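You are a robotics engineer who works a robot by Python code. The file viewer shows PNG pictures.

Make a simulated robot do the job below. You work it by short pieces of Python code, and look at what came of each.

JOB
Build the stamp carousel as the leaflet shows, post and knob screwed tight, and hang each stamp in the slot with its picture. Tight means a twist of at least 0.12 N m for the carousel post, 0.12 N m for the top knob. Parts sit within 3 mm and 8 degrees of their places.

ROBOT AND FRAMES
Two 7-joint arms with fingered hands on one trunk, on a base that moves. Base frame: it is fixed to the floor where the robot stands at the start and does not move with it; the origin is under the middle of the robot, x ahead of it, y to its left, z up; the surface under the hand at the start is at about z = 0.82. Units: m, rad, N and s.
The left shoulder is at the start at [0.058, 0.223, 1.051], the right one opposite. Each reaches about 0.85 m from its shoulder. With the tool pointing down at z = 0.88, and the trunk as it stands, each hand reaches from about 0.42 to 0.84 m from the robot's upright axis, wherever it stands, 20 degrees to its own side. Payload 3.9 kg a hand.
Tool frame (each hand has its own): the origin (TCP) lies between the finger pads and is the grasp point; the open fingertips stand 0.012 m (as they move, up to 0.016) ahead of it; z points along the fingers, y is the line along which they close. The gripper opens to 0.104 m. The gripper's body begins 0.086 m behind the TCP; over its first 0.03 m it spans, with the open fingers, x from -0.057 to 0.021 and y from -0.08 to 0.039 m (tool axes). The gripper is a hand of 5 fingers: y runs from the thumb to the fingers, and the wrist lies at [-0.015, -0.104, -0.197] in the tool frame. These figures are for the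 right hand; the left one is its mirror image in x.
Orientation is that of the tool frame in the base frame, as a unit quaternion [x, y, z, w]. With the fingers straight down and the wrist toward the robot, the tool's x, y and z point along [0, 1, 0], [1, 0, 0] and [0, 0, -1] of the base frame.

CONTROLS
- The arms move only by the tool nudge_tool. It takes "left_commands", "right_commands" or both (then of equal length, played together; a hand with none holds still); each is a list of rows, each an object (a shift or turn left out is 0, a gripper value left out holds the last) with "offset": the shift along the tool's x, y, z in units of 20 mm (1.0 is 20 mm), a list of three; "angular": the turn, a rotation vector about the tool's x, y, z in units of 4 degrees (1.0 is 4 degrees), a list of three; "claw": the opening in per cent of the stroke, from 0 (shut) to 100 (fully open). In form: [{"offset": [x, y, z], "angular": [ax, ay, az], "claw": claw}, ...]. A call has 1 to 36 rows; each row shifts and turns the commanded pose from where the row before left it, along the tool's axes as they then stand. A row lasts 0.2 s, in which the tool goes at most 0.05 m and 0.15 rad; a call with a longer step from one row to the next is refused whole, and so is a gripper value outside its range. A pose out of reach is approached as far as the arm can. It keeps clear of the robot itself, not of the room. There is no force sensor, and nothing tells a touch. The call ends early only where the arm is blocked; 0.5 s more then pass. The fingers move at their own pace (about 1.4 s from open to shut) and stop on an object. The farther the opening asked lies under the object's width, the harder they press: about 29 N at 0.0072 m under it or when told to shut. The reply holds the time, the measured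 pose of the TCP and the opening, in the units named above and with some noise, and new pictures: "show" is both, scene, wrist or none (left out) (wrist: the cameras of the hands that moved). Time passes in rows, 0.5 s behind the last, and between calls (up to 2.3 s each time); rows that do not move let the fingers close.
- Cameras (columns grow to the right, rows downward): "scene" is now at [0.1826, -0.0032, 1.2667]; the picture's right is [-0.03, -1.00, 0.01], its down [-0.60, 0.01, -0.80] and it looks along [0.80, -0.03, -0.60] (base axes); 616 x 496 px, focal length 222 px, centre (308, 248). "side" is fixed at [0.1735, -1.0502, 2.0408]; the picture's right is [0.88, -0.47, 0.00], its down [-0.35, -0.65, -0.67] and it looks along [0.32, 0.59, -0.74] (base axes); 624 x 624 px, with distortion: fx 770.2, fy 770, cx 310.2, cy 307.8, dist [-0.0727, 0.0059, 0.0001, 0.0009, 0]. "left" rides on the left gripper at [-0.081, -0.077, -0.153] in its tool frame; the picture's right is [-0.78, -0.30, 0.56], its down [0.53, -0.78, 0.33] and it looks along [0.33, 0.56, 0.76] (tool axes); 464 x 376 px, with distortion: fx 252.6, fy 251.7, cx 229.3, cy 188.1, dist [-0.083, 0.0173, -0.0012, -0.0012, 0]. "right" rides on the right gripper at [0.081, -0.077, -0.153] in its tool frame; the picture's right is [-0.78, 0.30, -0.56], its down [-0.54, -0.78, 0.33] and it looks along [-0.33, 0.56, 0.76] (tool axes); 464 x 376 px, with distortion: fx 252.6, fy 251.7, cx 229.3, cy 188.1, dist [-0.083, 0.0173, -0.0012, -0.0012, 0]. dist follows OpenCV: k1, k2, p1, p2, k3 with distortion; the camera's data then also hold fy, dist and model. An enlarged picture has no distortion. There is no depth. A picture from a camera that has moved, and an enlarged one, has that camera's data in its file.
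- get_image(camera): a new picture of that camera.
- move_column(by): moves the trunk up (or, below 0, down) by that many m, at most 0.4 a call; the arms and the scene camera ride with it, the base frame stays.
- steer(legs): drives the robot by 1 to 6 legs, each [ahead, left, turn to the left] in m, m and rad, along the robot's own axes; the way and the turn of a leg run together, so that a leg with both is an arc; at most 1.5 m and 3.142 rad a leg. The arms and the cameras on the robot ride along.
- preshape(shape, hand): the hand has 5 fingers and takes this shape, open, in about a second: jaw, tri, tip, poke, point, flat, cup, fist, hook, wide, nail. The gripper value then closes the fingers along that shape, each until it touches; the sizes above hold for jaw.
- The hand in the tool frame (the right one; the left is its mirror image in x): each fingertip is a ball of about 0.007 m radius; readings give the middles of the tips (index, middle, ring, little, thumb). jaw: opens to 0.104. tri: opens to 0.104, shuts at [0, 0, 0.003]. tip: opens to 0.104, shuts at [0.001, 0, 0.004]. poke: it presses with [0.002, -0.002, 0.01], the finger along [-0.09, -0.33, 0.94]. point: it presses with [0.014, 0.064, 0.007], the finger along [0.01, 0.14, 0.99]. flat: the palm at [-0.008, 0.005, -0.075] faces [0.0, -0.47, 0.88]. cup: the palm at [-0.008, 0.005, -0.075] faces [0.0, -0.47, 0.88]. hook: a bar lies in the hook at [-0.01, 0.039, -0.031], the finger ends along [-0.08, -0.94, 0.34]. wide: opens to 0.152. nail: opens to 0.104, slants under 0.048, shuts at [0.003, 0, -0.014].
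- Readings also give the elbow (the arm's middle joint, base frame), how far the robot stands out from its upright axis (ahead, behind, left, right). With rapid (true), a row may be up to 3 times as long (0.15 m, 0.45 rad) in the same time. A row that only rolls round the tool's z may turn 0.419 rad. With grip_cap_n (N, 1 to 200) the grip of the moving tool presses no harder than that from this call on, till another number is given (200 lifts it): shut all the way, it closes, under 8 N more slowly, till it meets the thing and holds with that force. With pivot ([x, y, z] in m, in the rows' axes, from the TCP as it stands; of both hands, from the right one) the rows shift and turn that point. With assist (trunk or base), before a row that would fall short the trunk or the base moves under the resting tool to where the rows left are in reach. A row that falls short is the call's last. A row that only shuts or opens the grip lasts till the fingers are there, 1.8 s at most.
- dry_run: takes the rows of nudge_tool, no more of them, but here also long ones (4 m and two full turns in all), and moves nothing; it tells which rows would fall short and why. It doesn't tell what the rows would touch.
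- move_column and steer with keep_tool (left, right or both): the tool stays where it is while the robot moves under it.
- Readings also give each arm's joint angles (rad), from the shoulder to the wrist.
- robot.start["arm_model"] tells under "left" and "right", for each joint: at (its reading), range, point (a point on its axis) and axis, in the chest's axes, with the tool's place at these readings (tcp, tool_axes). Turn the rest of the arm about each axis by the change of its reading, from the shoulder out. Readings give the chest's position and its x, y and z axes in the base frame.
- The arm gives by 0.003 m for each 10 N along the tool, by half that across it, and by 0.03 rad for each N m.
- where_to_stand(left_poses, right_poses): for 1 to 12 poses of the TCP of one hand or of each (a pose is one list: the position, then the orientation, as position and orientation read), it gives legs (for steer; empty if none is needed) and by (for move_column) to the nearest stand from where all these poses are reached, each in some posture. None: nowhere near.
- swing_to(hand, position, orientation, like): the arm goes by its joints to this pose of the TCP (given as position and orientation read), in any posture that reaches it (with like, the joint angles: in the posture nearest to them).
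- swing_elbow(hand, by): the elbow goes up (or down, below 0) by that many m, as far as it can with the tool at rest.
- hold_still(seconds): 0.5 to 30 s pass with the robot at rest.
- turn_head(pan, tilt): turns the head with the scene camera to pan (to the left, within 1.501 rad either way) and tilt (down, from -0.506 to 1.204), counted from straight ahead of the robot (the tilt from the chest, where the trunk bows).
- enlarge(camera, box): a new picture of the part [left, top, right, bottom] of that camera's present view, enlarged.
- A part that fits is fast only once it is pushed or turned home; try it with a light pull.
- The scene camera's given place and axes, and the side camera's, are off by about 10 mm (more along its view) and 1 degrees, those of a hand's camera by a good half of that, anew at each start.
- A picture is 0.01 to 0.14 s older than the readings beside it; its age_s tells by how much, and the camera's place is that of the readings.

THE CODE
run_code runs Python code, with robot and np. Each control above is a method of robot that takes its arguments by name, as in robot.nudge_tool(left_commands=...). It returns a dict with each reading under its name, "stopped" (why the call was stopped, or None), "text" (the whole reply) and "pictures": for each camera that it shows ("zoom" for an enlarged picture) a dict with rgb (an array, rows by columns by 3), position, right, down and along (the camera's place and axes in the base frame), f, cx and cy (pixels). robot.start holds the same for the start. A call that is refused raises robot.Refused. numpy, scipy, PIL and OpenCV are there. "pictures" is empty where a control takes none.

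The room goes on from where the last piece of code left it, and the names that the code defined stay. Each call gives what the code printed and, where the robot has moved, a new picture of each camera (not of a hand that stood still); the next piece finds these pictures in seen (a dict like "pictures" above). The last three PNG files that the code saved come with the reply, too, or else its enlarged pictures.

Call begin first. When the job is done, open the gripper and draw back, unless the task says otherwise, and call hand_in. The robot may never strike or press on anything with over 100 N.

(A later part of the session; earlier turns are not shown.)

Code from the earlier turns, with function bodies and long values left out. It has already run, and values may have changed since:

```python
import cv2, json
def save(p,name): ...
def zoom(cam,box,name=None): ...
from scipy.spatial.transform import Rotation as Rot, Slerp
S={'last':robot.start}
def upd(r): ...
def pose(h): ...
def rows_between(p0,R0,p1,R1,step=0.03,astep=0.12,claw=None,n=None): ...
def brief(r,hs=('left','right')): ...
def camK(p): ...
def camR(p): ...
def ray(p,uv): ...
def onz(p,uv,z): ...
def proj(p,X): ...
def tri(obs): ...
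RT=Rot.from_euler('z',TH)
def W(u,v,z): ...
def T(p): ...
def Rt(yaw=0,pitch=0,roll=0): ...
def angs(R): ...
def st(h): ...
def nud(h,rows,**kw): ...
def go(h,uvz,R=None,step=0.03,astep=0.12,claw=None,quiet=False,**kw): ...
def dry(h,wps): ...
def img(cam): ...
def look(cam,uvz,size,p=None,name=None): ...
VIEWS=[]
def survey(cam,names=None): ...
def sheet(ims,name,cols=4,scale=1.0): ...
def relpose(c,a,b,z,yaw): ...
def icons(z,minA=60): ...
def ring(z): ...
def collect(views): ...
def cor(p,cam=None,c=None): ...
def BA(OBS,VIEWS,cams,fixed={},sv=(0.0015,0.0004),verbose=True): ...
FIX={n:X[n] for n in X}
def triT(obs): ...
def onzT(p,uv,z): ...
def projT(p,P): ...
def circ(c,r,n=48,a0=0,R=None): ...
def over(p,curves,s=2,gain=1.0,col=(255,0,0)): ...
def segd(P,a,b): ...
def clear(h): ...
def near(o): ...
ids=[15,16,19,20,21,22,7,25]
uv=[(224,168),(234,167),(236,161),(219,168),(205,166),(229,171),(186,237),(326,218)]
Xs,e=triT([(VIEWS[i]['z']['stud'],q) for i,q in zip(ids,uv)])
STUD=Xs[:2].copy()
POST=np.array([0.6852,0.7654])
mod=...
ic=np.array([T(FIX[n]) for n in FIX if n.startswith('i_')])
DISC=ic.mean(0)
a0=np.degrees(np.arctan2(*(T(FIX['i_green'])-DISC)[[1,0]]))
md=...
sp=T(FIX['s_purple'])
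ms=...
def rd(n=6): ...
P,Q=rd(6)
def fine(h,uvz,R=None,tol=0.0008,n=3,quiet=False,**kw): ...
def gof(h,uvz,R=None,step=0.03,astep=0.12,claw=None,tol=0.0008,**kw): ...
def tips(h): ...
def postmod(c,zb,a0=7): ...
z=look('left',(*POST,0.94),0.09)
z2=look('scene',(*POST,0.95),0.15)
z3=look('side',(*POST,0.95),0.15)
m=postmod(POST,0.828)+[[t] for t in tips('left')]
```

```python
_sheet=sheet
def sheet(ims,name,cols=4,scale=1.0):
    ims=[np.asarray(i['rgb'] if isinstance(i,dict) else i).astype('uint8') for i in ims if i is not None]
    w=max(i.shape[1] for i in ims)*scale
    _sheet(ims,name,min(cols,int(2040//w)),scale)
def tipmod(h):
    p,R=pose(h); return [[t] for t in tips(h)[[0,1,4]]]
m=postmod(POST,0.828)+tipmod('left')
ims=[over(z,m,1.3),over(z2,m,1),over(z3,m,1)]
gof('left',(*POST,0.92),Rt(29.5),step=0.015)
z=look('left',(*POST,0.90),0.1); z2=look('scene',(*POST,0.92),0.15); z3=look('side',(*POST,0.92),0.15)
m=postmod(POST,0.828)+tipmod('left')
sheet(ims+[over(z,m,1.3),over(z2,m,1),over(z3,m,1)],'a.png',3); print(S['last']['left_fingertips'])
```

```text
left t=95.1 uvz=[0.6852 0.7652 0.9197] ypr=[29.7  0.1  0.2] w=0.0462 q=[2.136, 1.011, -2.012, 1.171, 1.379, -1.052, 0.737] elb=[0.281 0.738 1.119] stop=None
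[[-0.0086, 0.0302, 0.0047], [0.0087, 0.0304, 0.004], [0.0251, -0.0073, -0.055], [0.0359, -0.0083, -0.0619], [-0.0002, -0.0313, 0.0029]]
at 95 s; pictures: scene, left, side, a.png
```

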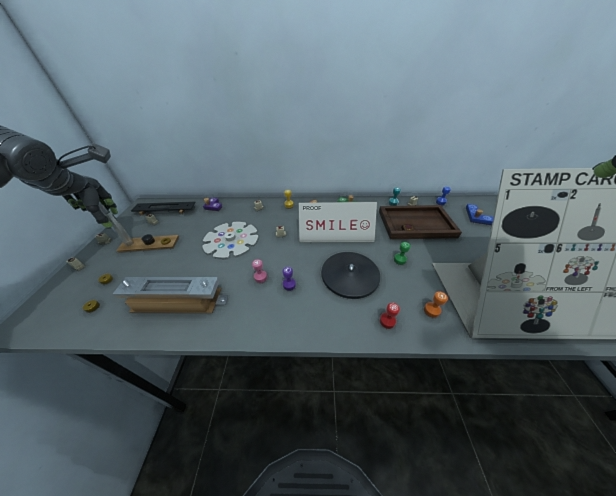

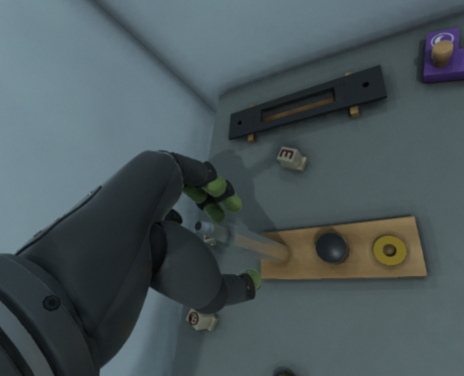

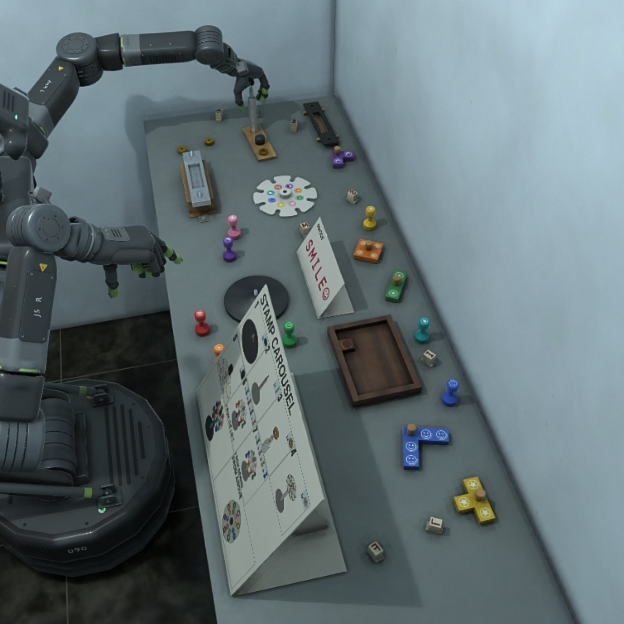

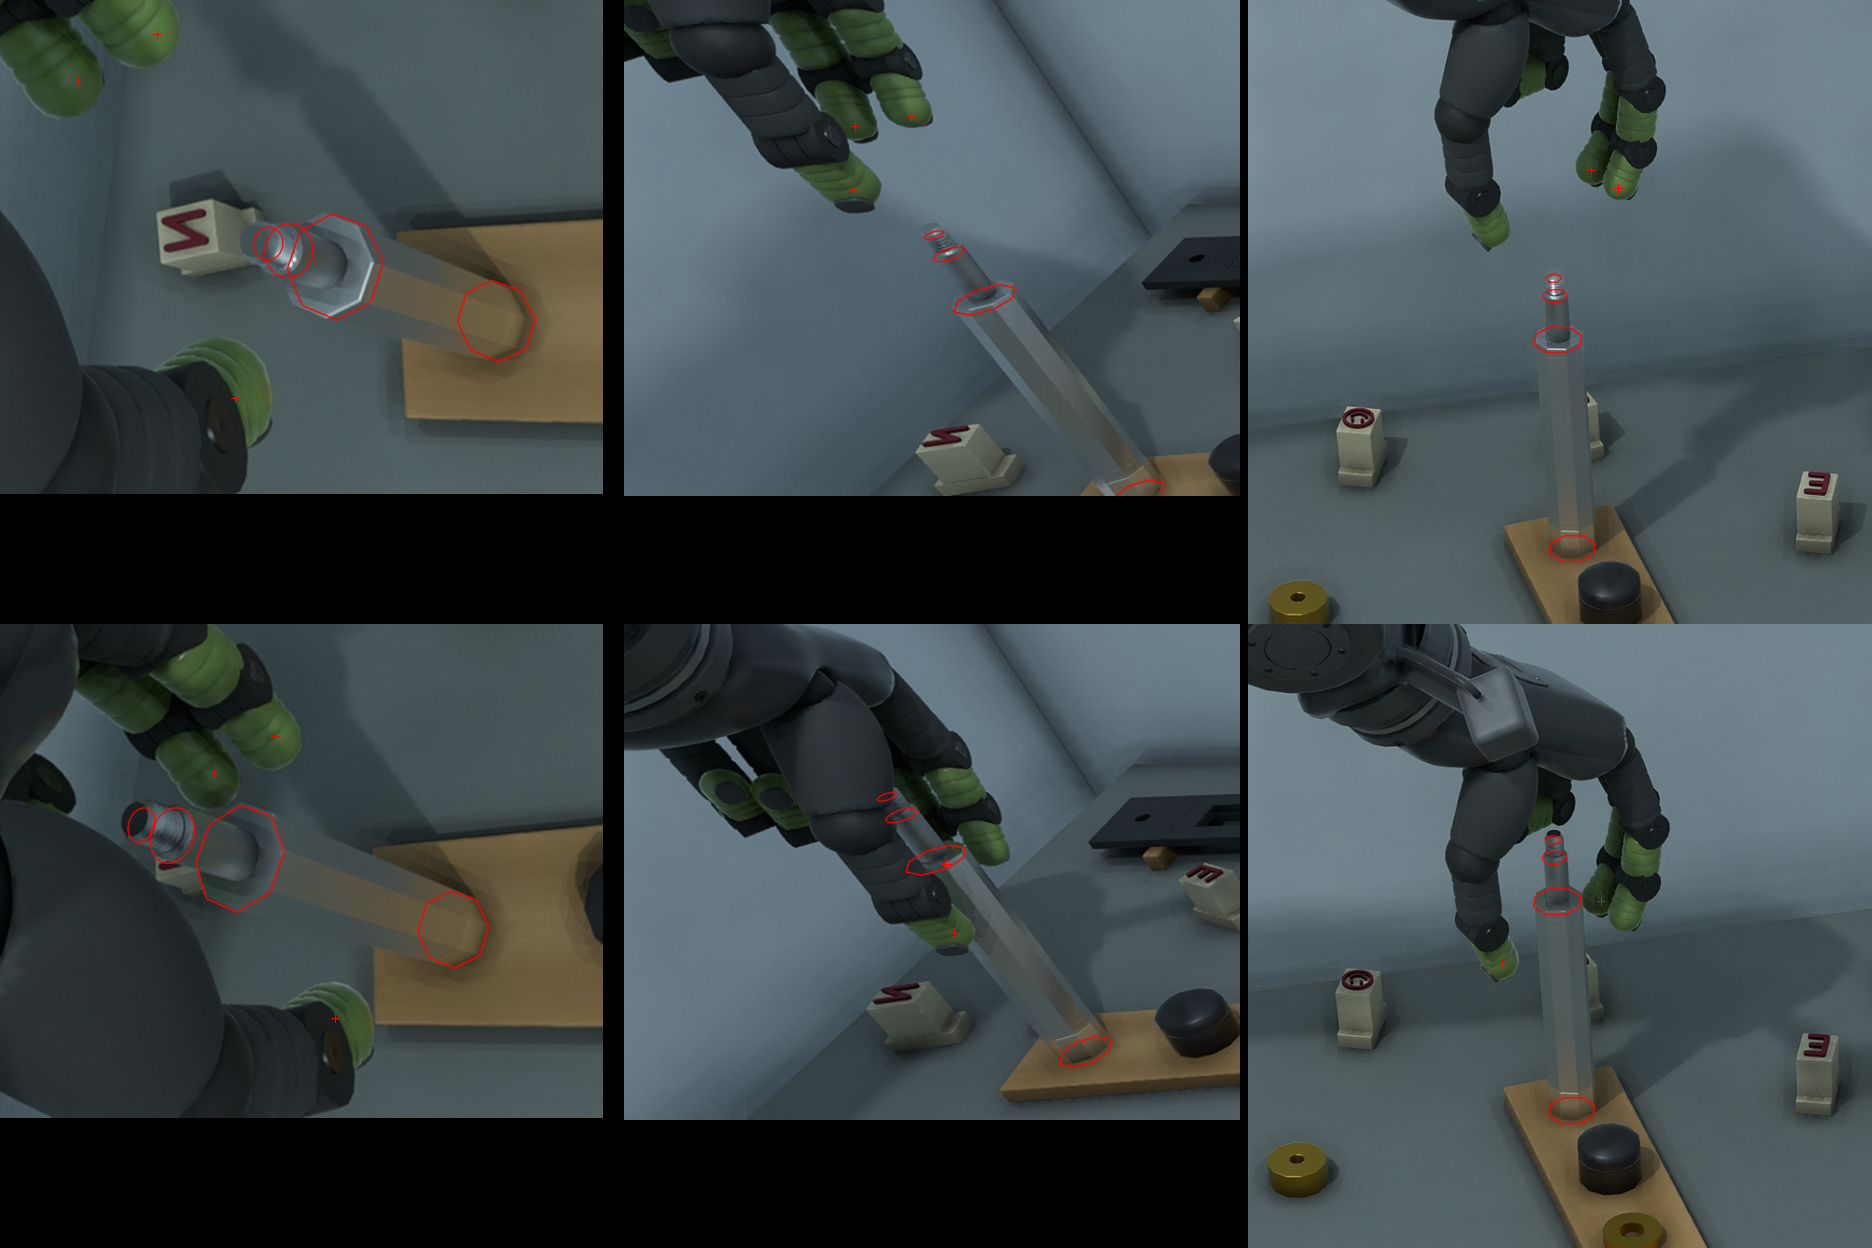

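```python
def grip(h,c,cap=None,extra=0):
    kw={} if cap is None else {'grip_cap_n':cap}
    r=nud(h,[{'claw':c}]+[{}]*extra,**kw); print('grip',h,r[h+'_gripper_width'],np.array(r[h+'_fingertips'])[[0,1,4]].tolist()); return r
grip('left',25,6)
grip('left',0,6,4); st('left')
z=look('left',(*POST,0.90),0.1); z2=look('scene',(*POST,0.90),0.15); z3=look('side',(*POST,0.90),0.15)
m=postmod(POST,0.828)+tipmod('left')
sheet([over(z,m,1.3),over(z2,m,1),over(z3,m,1)],'a.png',3)
```

```text
grip left 0.0244 [[-0.0096, 0.0196, 0.0044], [0.0083, 0.0197, 0.0045], [-0.0004, -0.0203, 0.0022]]
grip left 0.0127 [[-0.0094, 0.0149, 0.0043], [0.0085, 0.013, 0.0042], [-0.0005, -0.015, 0.0024]]
left t=98.5 uvz=[0.6842 0.765  0.9192] ypr=[29.7  0.1  0.2] w=0.0127 q=[2.136, 1.011, -2.012, 1.173, 1.377, -1.052, 0.738] elb=[0.281 0.738 1.119] stop=None
at 99 s; pictures: scene, left, side, a.png
```

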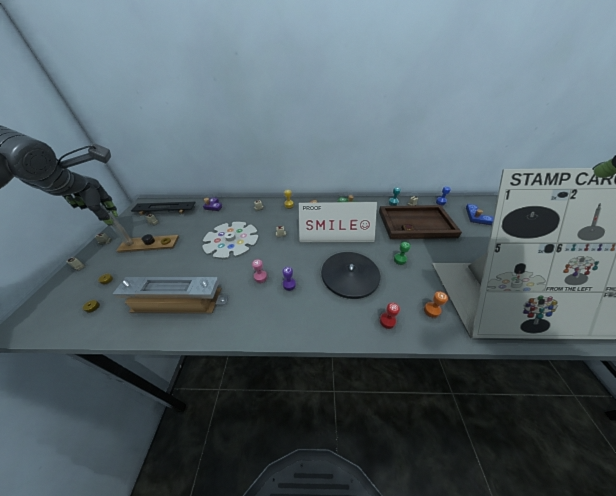

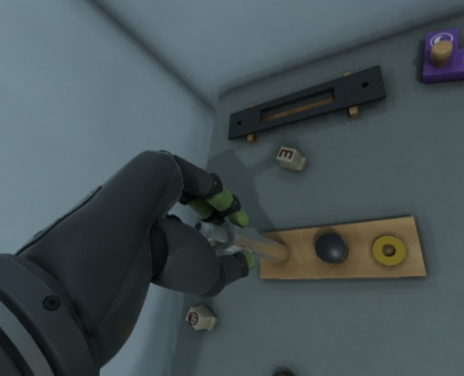

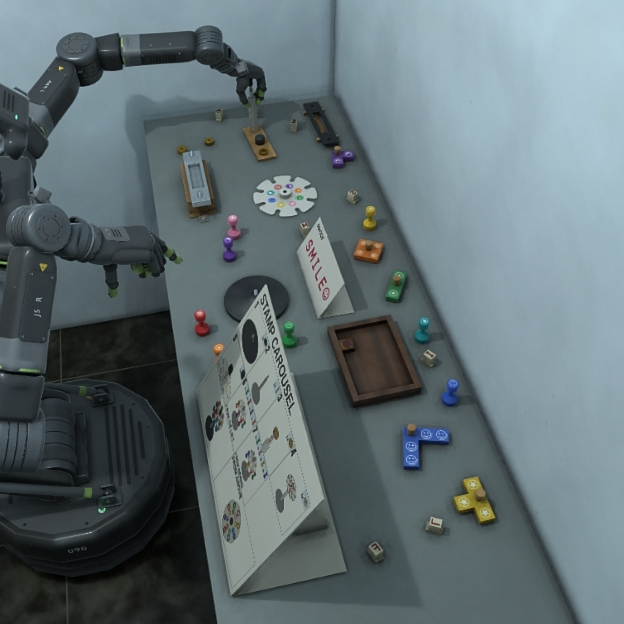

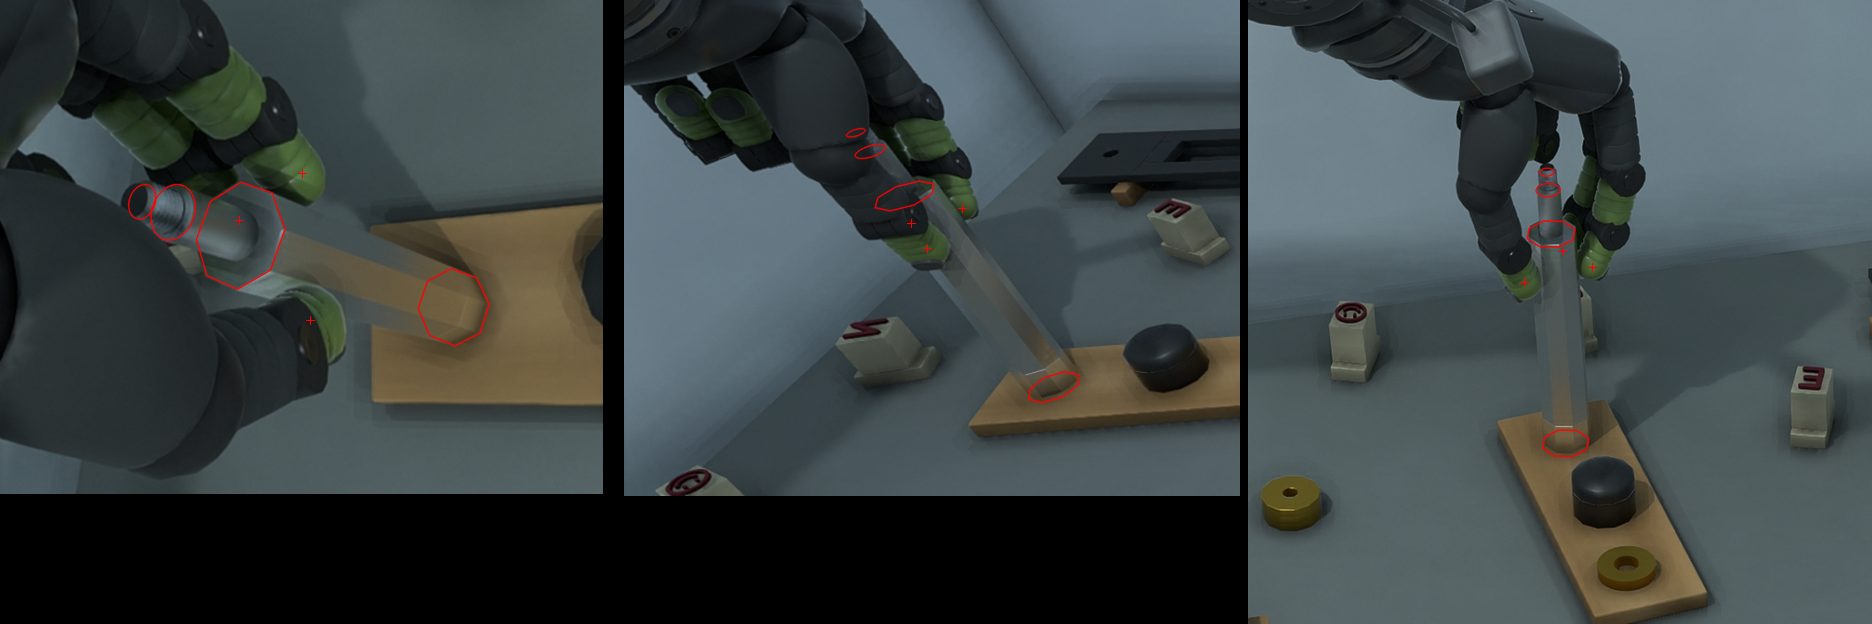

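```python
grip('left',0,14,3)
p,R=pose('left'); P0_=T(p)
zA=zoom('left',[185,205,305,302])
go('left',P0_+[0,0,0.024],step=0.004)
go('left',P0_+[0,0,0.06],step=0.012)
print(S['last']['left_fingertips'])
zB=zoom('left',[185,205,305,302])
p,R=pose('left');P=T(p)
z2=look('scene',(*POST,0.95),0.2); z3=look('side',(*POST,0.94),0.2)
m=postmod(POST,0.828+P[2]-P0_[2])
sheet([over(dict(zA,cam='left'),[],1.3),over(dict(zB,cam='left'),m,1.3),over(z2,m,1),over(z3,m,1)],'a.png',2)
```

```text
grip left 0.0115 [[-0.0098, 0.0138, 0.0043], [0.0085, 0.0119, 0.0043], [-0.0002, -0.0143, 0.0037]]
left t=101.5 uvz=[0.6854 0.7635 0.9438] ypr=[29.7  0.1  0.2] w=0.0111 q=[2.164, 0.993, -1.986, 1.14, 1.395, -1.103, 0.702] elb=[0.285 0.733 1.125] stop=None
left t=102.6 uvz=[0.6847 0.766  0.9803] ypr=[29.7  0.1  0.2] w=0.0111 q=[2.197, 0.972, -1.957, 1.093, 1.414, -1.162, 0.649] elb=[0.284 0.729 1.137] stop=None
[[-0.0098, 0.0138, 0.0043], [0.0085, 0.0119, 0.0043], [0.0253, -0.0053, -0.0664], [0.037, -0.0052, -0.0705], [-0.0002, -0.0143, 0.0037]]
at 103 s; pictures: scene, left, side, a.png
```

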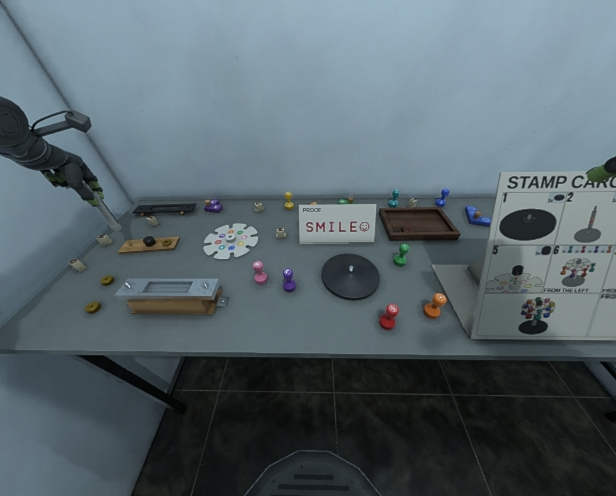

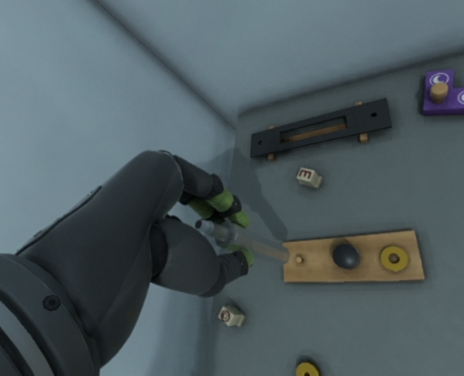

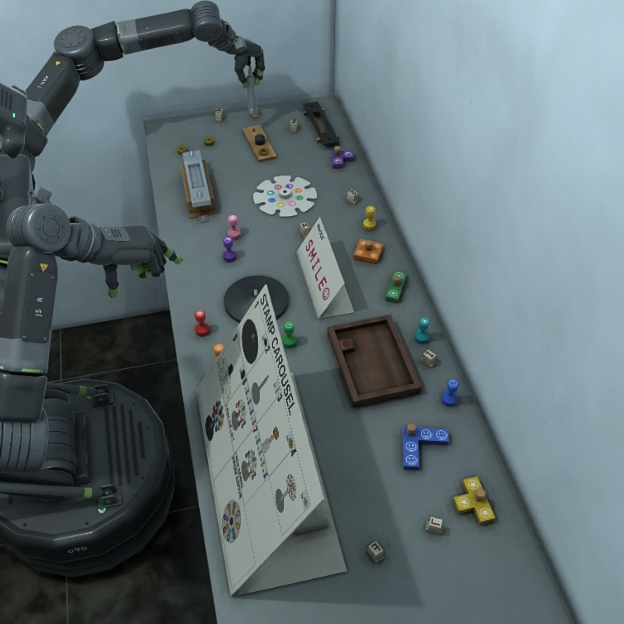

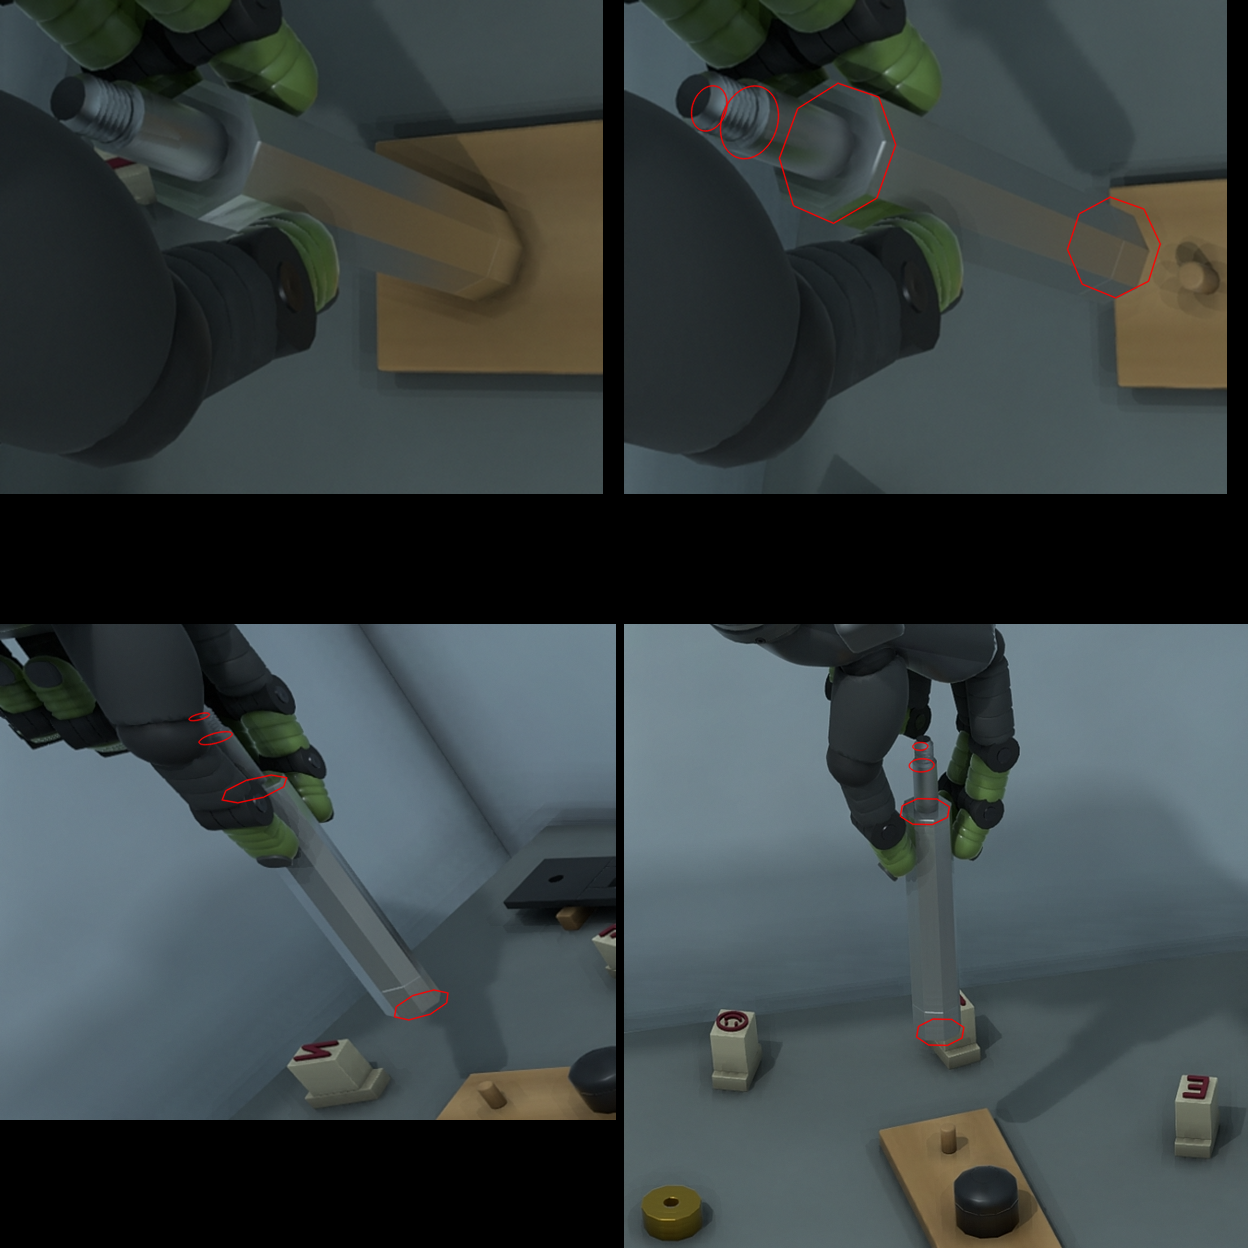

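```python
go('left',(0.66,0.72,1.03),Rt(25),step=0.02)
go('left',(0.59,0.30,1.03),Rt(-10),step=0.03)
gof('left',(*STUD,0.975),Rt(-20),step=0.02); print(clear('left'))
dry('left',[((*STUD,0.94),Rt(y)) for y in [-20,-40,-60,-80,-100,-120,-140]]);
def handmod(h,curves):
    p,R=pose(h); return [T(p+R.apply(c)) for c in curves]
def views(c,size,mod=[],cams=('left','scene','side','right'),name='a.png',gain=1.3,cols=2):
    zs={}
    for k in cams:
        z=look(k,c,size)
        if z is not None: zs[k]=z
    sheet([over(z,mod,{'left':2,'right':2,'scene':1.5,'side':1.25}[k],gain) for k,z in zs.items()],name,cols)
    return zs
p,R=pose('left');P=T(p)
studmod=lambda c:[circ([*c,0.8545],0.003),circ([*c,0.8425],0.004),circ([*c,0.8425],0.012)]
zs=views((*STUD,0.905),0.14,postmod(P[:2],P[2]-0.0915,7-50)+studmod(STUD))
```

```text
left t=103.9 uvz=[0.657  0.7226 1.0293] ypr=[24.8  0.2 -0. ] w=0.0111 q=[2.334, 1.009, -1.944, 1.269, 1.429, -1.281, 0.668] elb=[0.264 0.736 1.157] stop=None
left t=108.0 uvz=[0.5934 0.2973 1.0294] ypr=[-9.7 -0.2 -0. ] w=0.0111 q=[2.34, 0.468, -1.794, 1.696, 1.548, -1.236, 1.087] elb=[0.352 0.602 1.217] stop=None
left t=112.4 uvz=[0.584  0.1556 0.9748] ypr=[-20.2   0.3  -0.2] w=0.0111 q=[2.22, 0.138, -1.794, 1.548, 1.47, -1.112, 1.143] elb=[0.397 0.496 1.201] stop=None
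leaflet: forearm 0.277 hand 0.201 cam 0.181 | wall elbow 0.434
every row is in reach
left fingertips at the last pose, as now bent (base frame): [[0.588, -0.003, 0.937], [0.597, -0.02, 0.937], [0.619, -0.026, 1.007], [0.624, -0.037, 1.011], [0.616, 0.001, 0.938]]
at 112 s; pictures: scene, left, side, a.png
```

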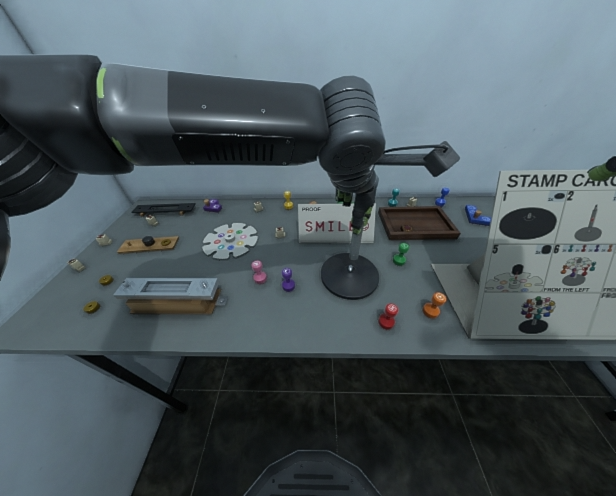

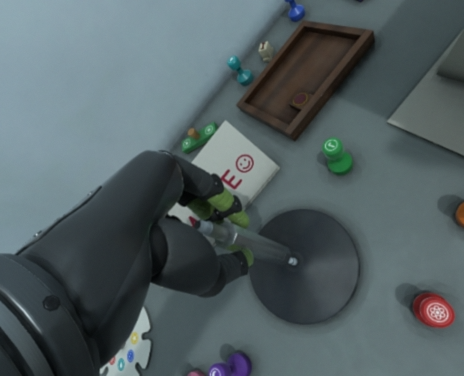

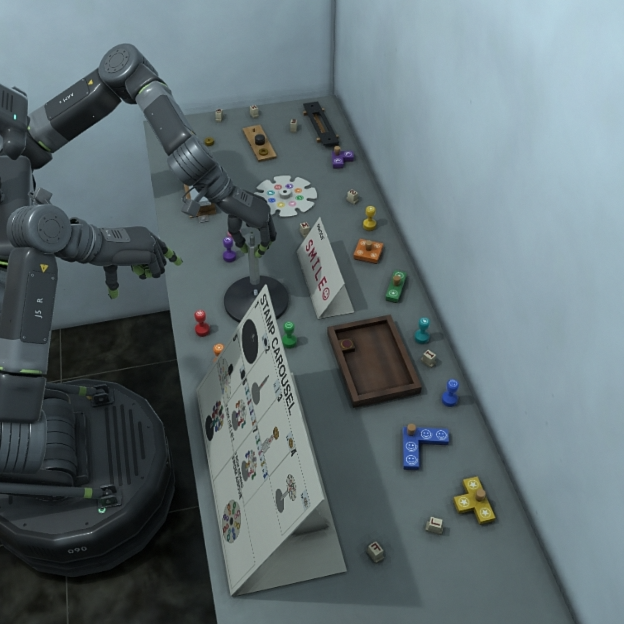

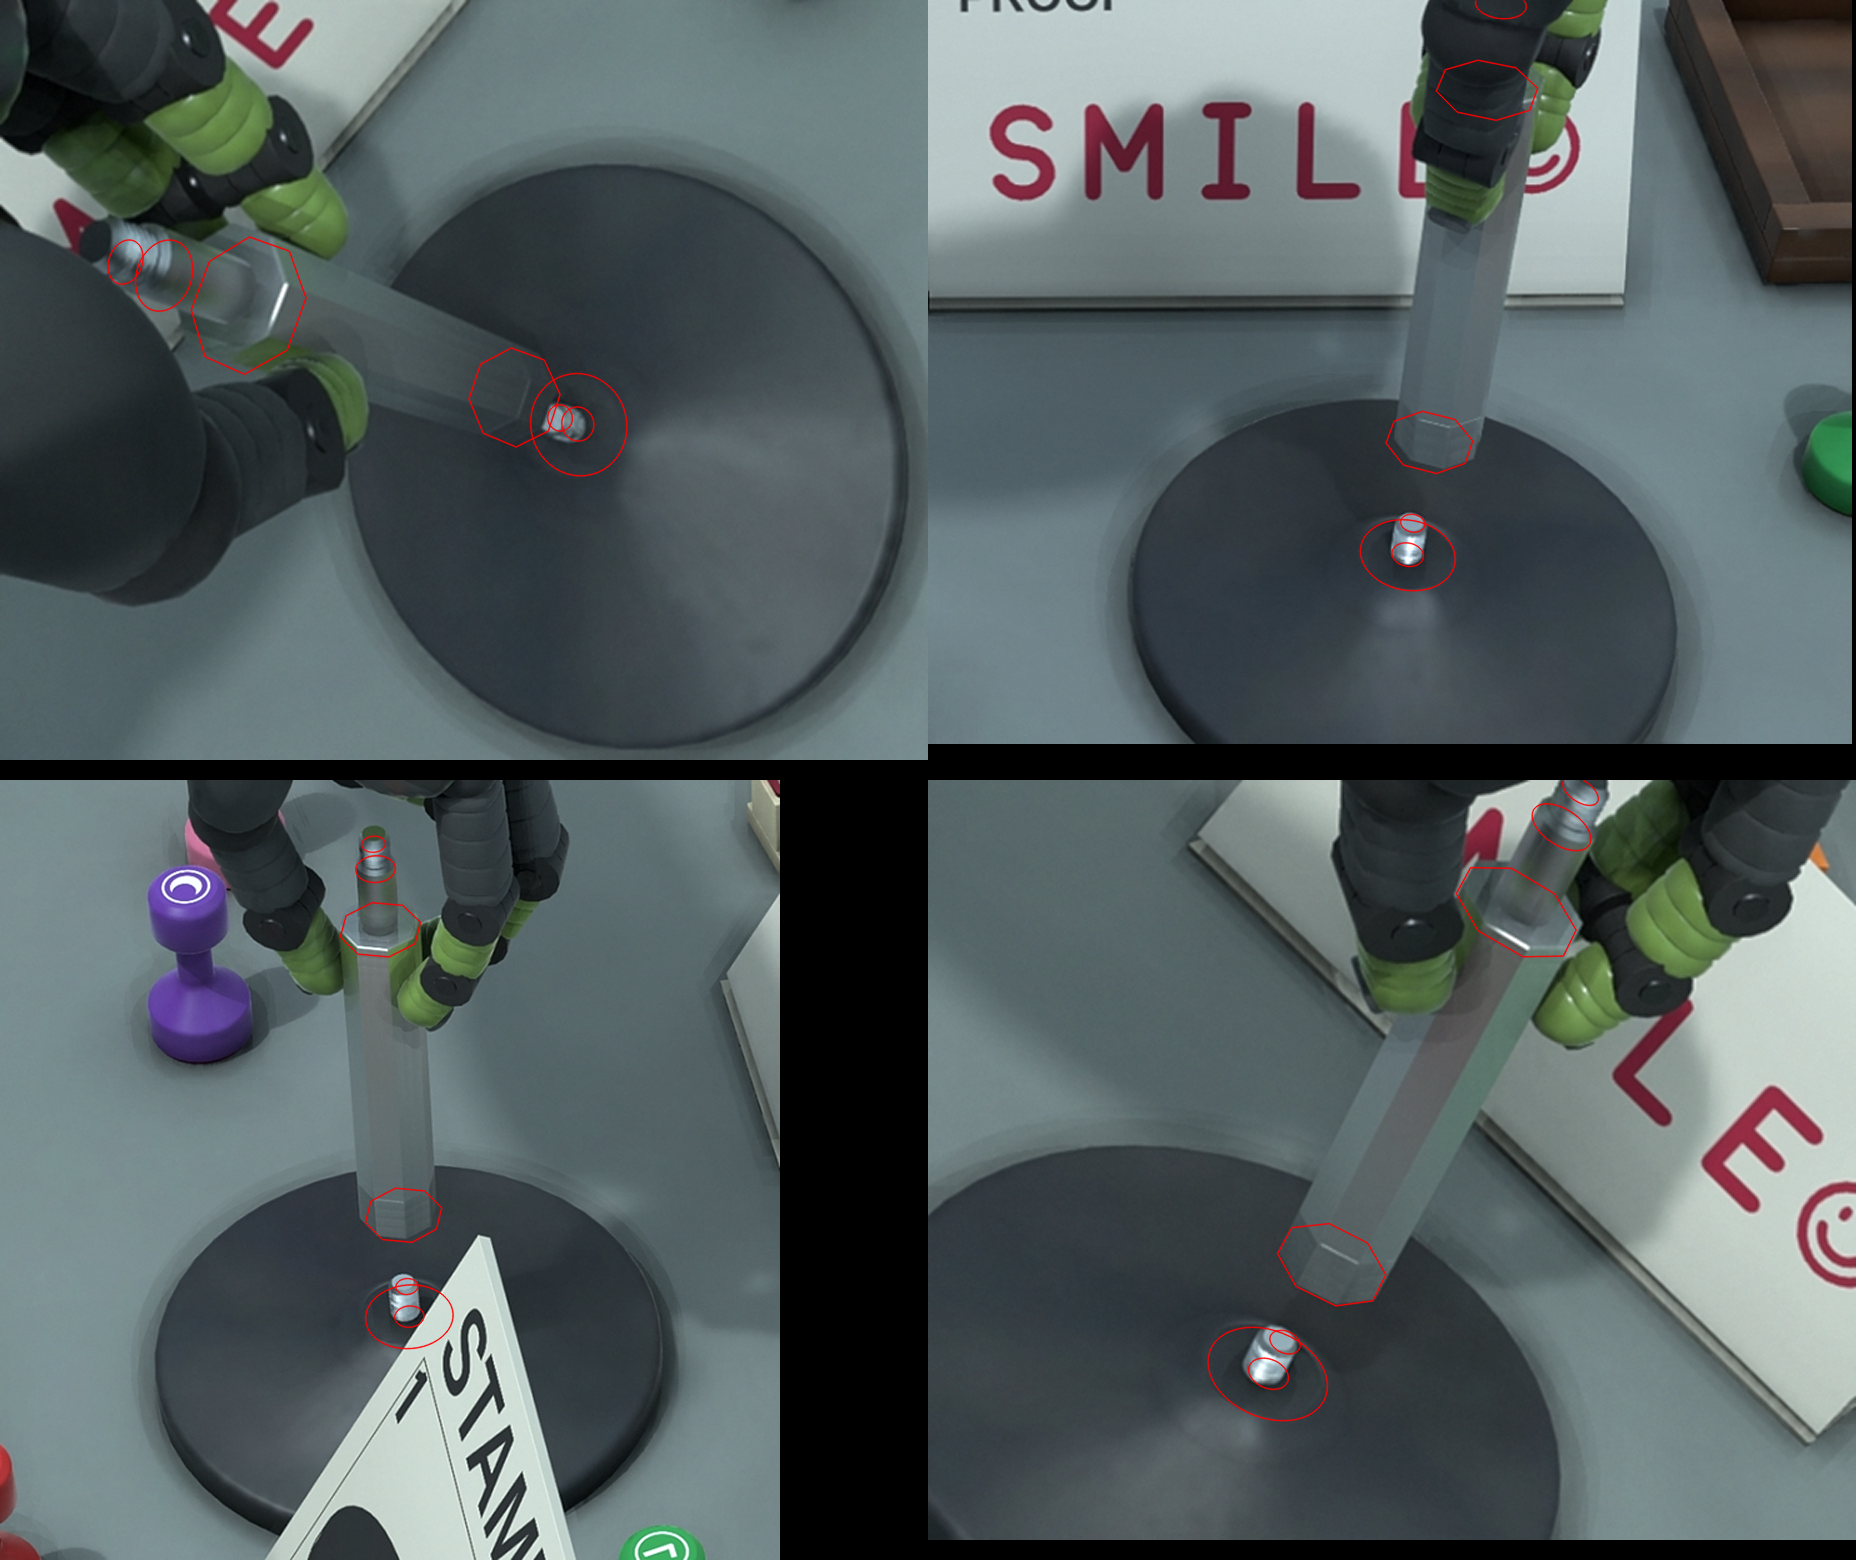

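```python
def vplane(z,c,hw=0.02,hh=0.025,s=10,gain=1.3,grid=True):
    q=cor(z); d=np.array(c)-T(q['position']); d[2]=0; d/=np.linalg.norm(d); rt=np.array([d[1],-d[0],0])
    nx=int(2*hw*1000*s);ny=int(2*hh*1000*s)
    xs=(np.arange(nx)-nx/2)/s/1000; ys=-(np.arange(ny)-ny/2)/s/1000
    P=np.array(c)+xs[None,:,None]*rt+ys[:,None,None]*np.array([0,0,1.])
    Xc=(RT.apply(P.reshape(-1,3))-q['position'])@camR(q)
    mx=(Xc[:,0]/Xc[:,2]*q['f']+q['cx']).reshape(ny,nx).astype('float32');my=(Xc[:,1]/Xc[:,2]*q['f']+q['cy']).reshape(ny,nx).astype('float32')
    im=cv2.remap(np.clip(np.asarray(z['rgb'])*gain,0,255).astype('uint8'),mx,my,cv2.INTER_CUBIC)
    if grid:
        for k in range(-int(hw*200),int(hw*200)+1):
            x=int(nx/2+k*5*s)
            for y in range(0,ny,25): cv2.line(im,(x,y),(x,y+(6 if k==0 else 2)),(255,0,0),1)
        for k in range(-int(hh*200),int(hh*200)+1):
            y=int(ny/2-k*5*s); cv2.line(im,(0,y),(8,y),(255,255,0),1)
            if k%2==0: cv2.putText(im,'%.0f'%(1000*c[2]+5*k),(10,y+4),0,0.4,(255,255,0),1)
    cv2.putText(im,'%s right=(%.2f,%.2f)'%(z['cam'],rt[0],rt[1]),(45,14),0,0.5,(0,255,255),1)
    return im
def vviews(c,cams=('left','scene','side','right'),hw=0.02,hh=0.025,s=10,name='a.png',gain=1.4):
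    zs={k:look(k,c,2.2*max(hw,hh)) for k in cams}; zs={k:z for k,z in zs.items() if z is not None}
    sheet([vplane(z,c,hw,hh,s,gain) for z in zs.values()],name,4); return zs
def rel(h,d,dyaw=0,step=0.005,astep=0.1,claw=None,quiet=False,**kw):
    p,R=pose(h); r=nud(h,rows_between(p,R,p+W(*d),Rot.from_euler('z',dyaw,degrees=True)*R,step,astep,claw)+[{}],**kw)
    if not quiet: st(h)
    return r
gof('left',(0.5843,0.1576,0.950),Rt(-20),step=0.006)
zs=vviews((*STUD,0.86));
```

```text
left t=115.3 uvz=[0.5847 0.1579 0.9503] ypr=[-20.  -0.   0.] w=0.0105 q=[2.18, 0.14, -1.819, 1.573, 1.417, -1.089, 1.18] elb=[0.402 0.501 1.19 ] stop=None
at 115 s; pictures: scene, left, side, a.png
```

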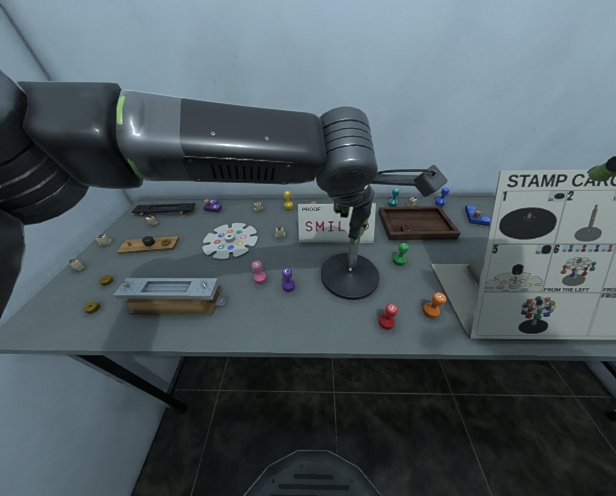

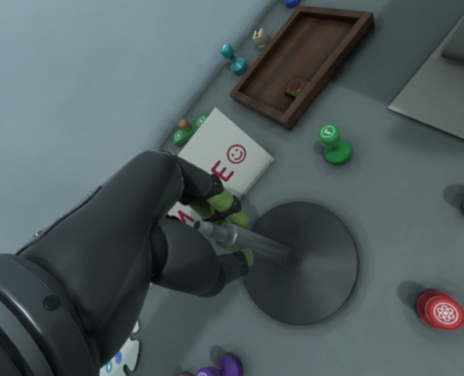

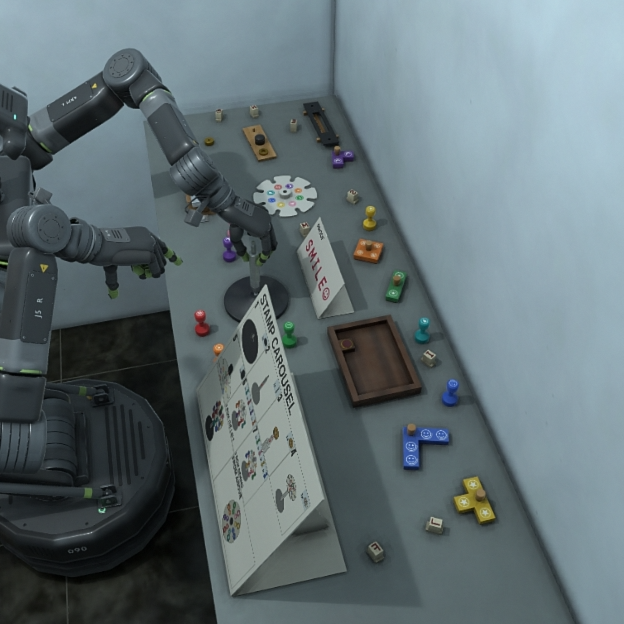

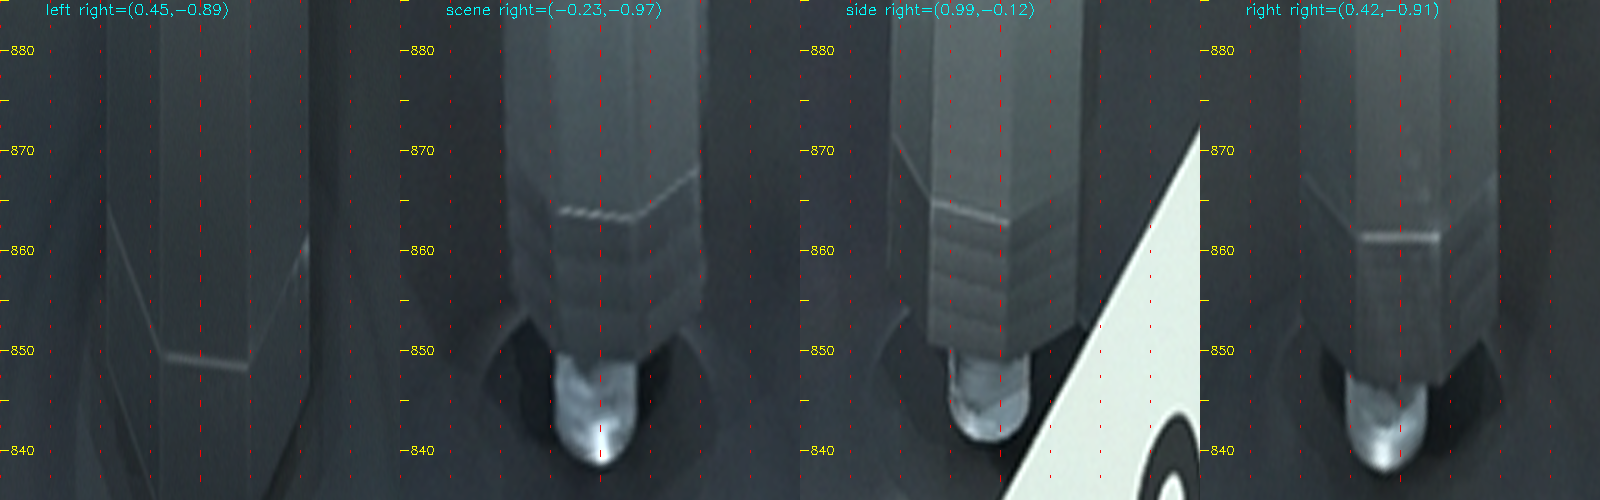

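```python
rel('left',(0.0005,0.0012,0))
rel('left',(0,0,-0.005),step=0.002)
zs=vviews((*STUD,0.86)); print(S['last']['left_fingertips'])
```

```text
left t=115.9 uvz=[0.5866 0.1594 0.9502] ypr=[-20.  -0.   0.] w=0.0105 q=[2.18, 0.143, -1.819, 1.571, 1.417, -1.089, 1.175] elb=[0.402 0.498 1.189] stop=None
left t=116.8 uvz=[0.5861 0.1601 0.9442] ypr=[-20.  -0.   0.] w=0.0105 q=[2.171, 0.143, -1.824, 1.578, 1.405, -1.084, 1.185] elb=[0.402 0.499 1.185] stop=None
[[-0.0091, 0.0147, 0.0032], [0.009, 0.0117, 0.0039], [0.0253, -0.0053, -0.0664], [0.037, -0.0052, -0.0705], [-0.0012, -0.0141, 0.0026]]
at 117 s; pictures: scene, left, side, a.png
```

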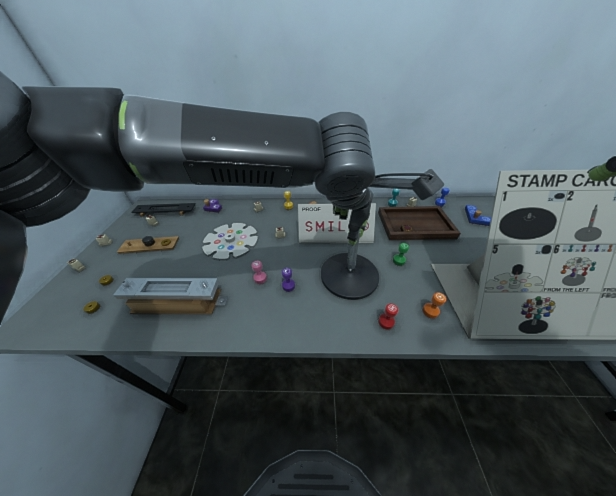

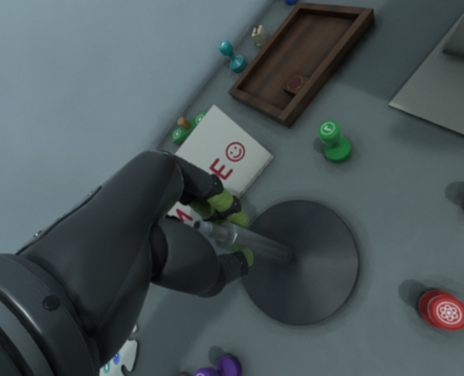

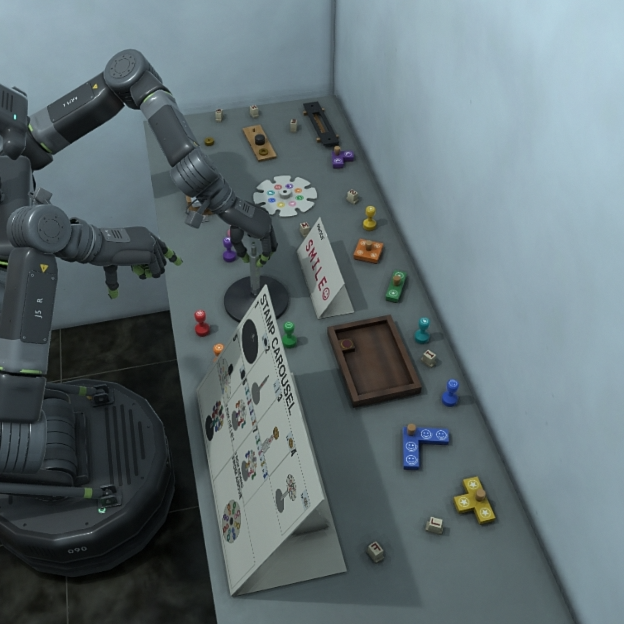

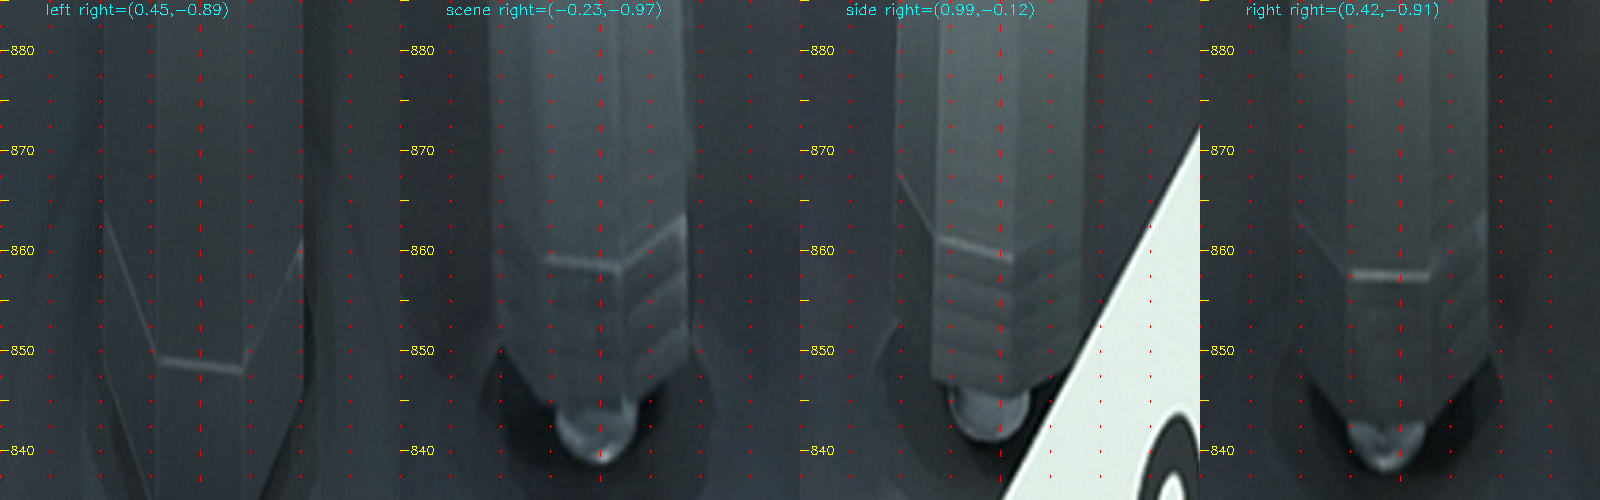

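```python
rel('left',(-0.001,-0.0005,-0.002),step=0.001)
zs=vviews((*STUD,0.86)); print(S['last']['left_fingertips'])
zC=zoom('left',[185,205,305,302]); sheet([zB,zC],'b.png',2,1.5)
```

```text
left t=117.7 uvz=[0.5844 0.1587 0.9426] ypr=[-20.  -0.   0.] w=0.0105 q=[2.169, 0.141, -1.824, 1.581, 1.4, -1.086, 1.194] elb=[0.403 0.499 1.186] stop=None
[[-0.0091, 0.0147, 0.0032], [0.009, 0.0117, 0.0039], [0.0253, -0.0053, -0.0664], [0.037, -0.0052, -0.0705], [-0.0012, -0.0141, 0.0026]]
at 118 s; pictures: scene, side, a.png, b.png
```

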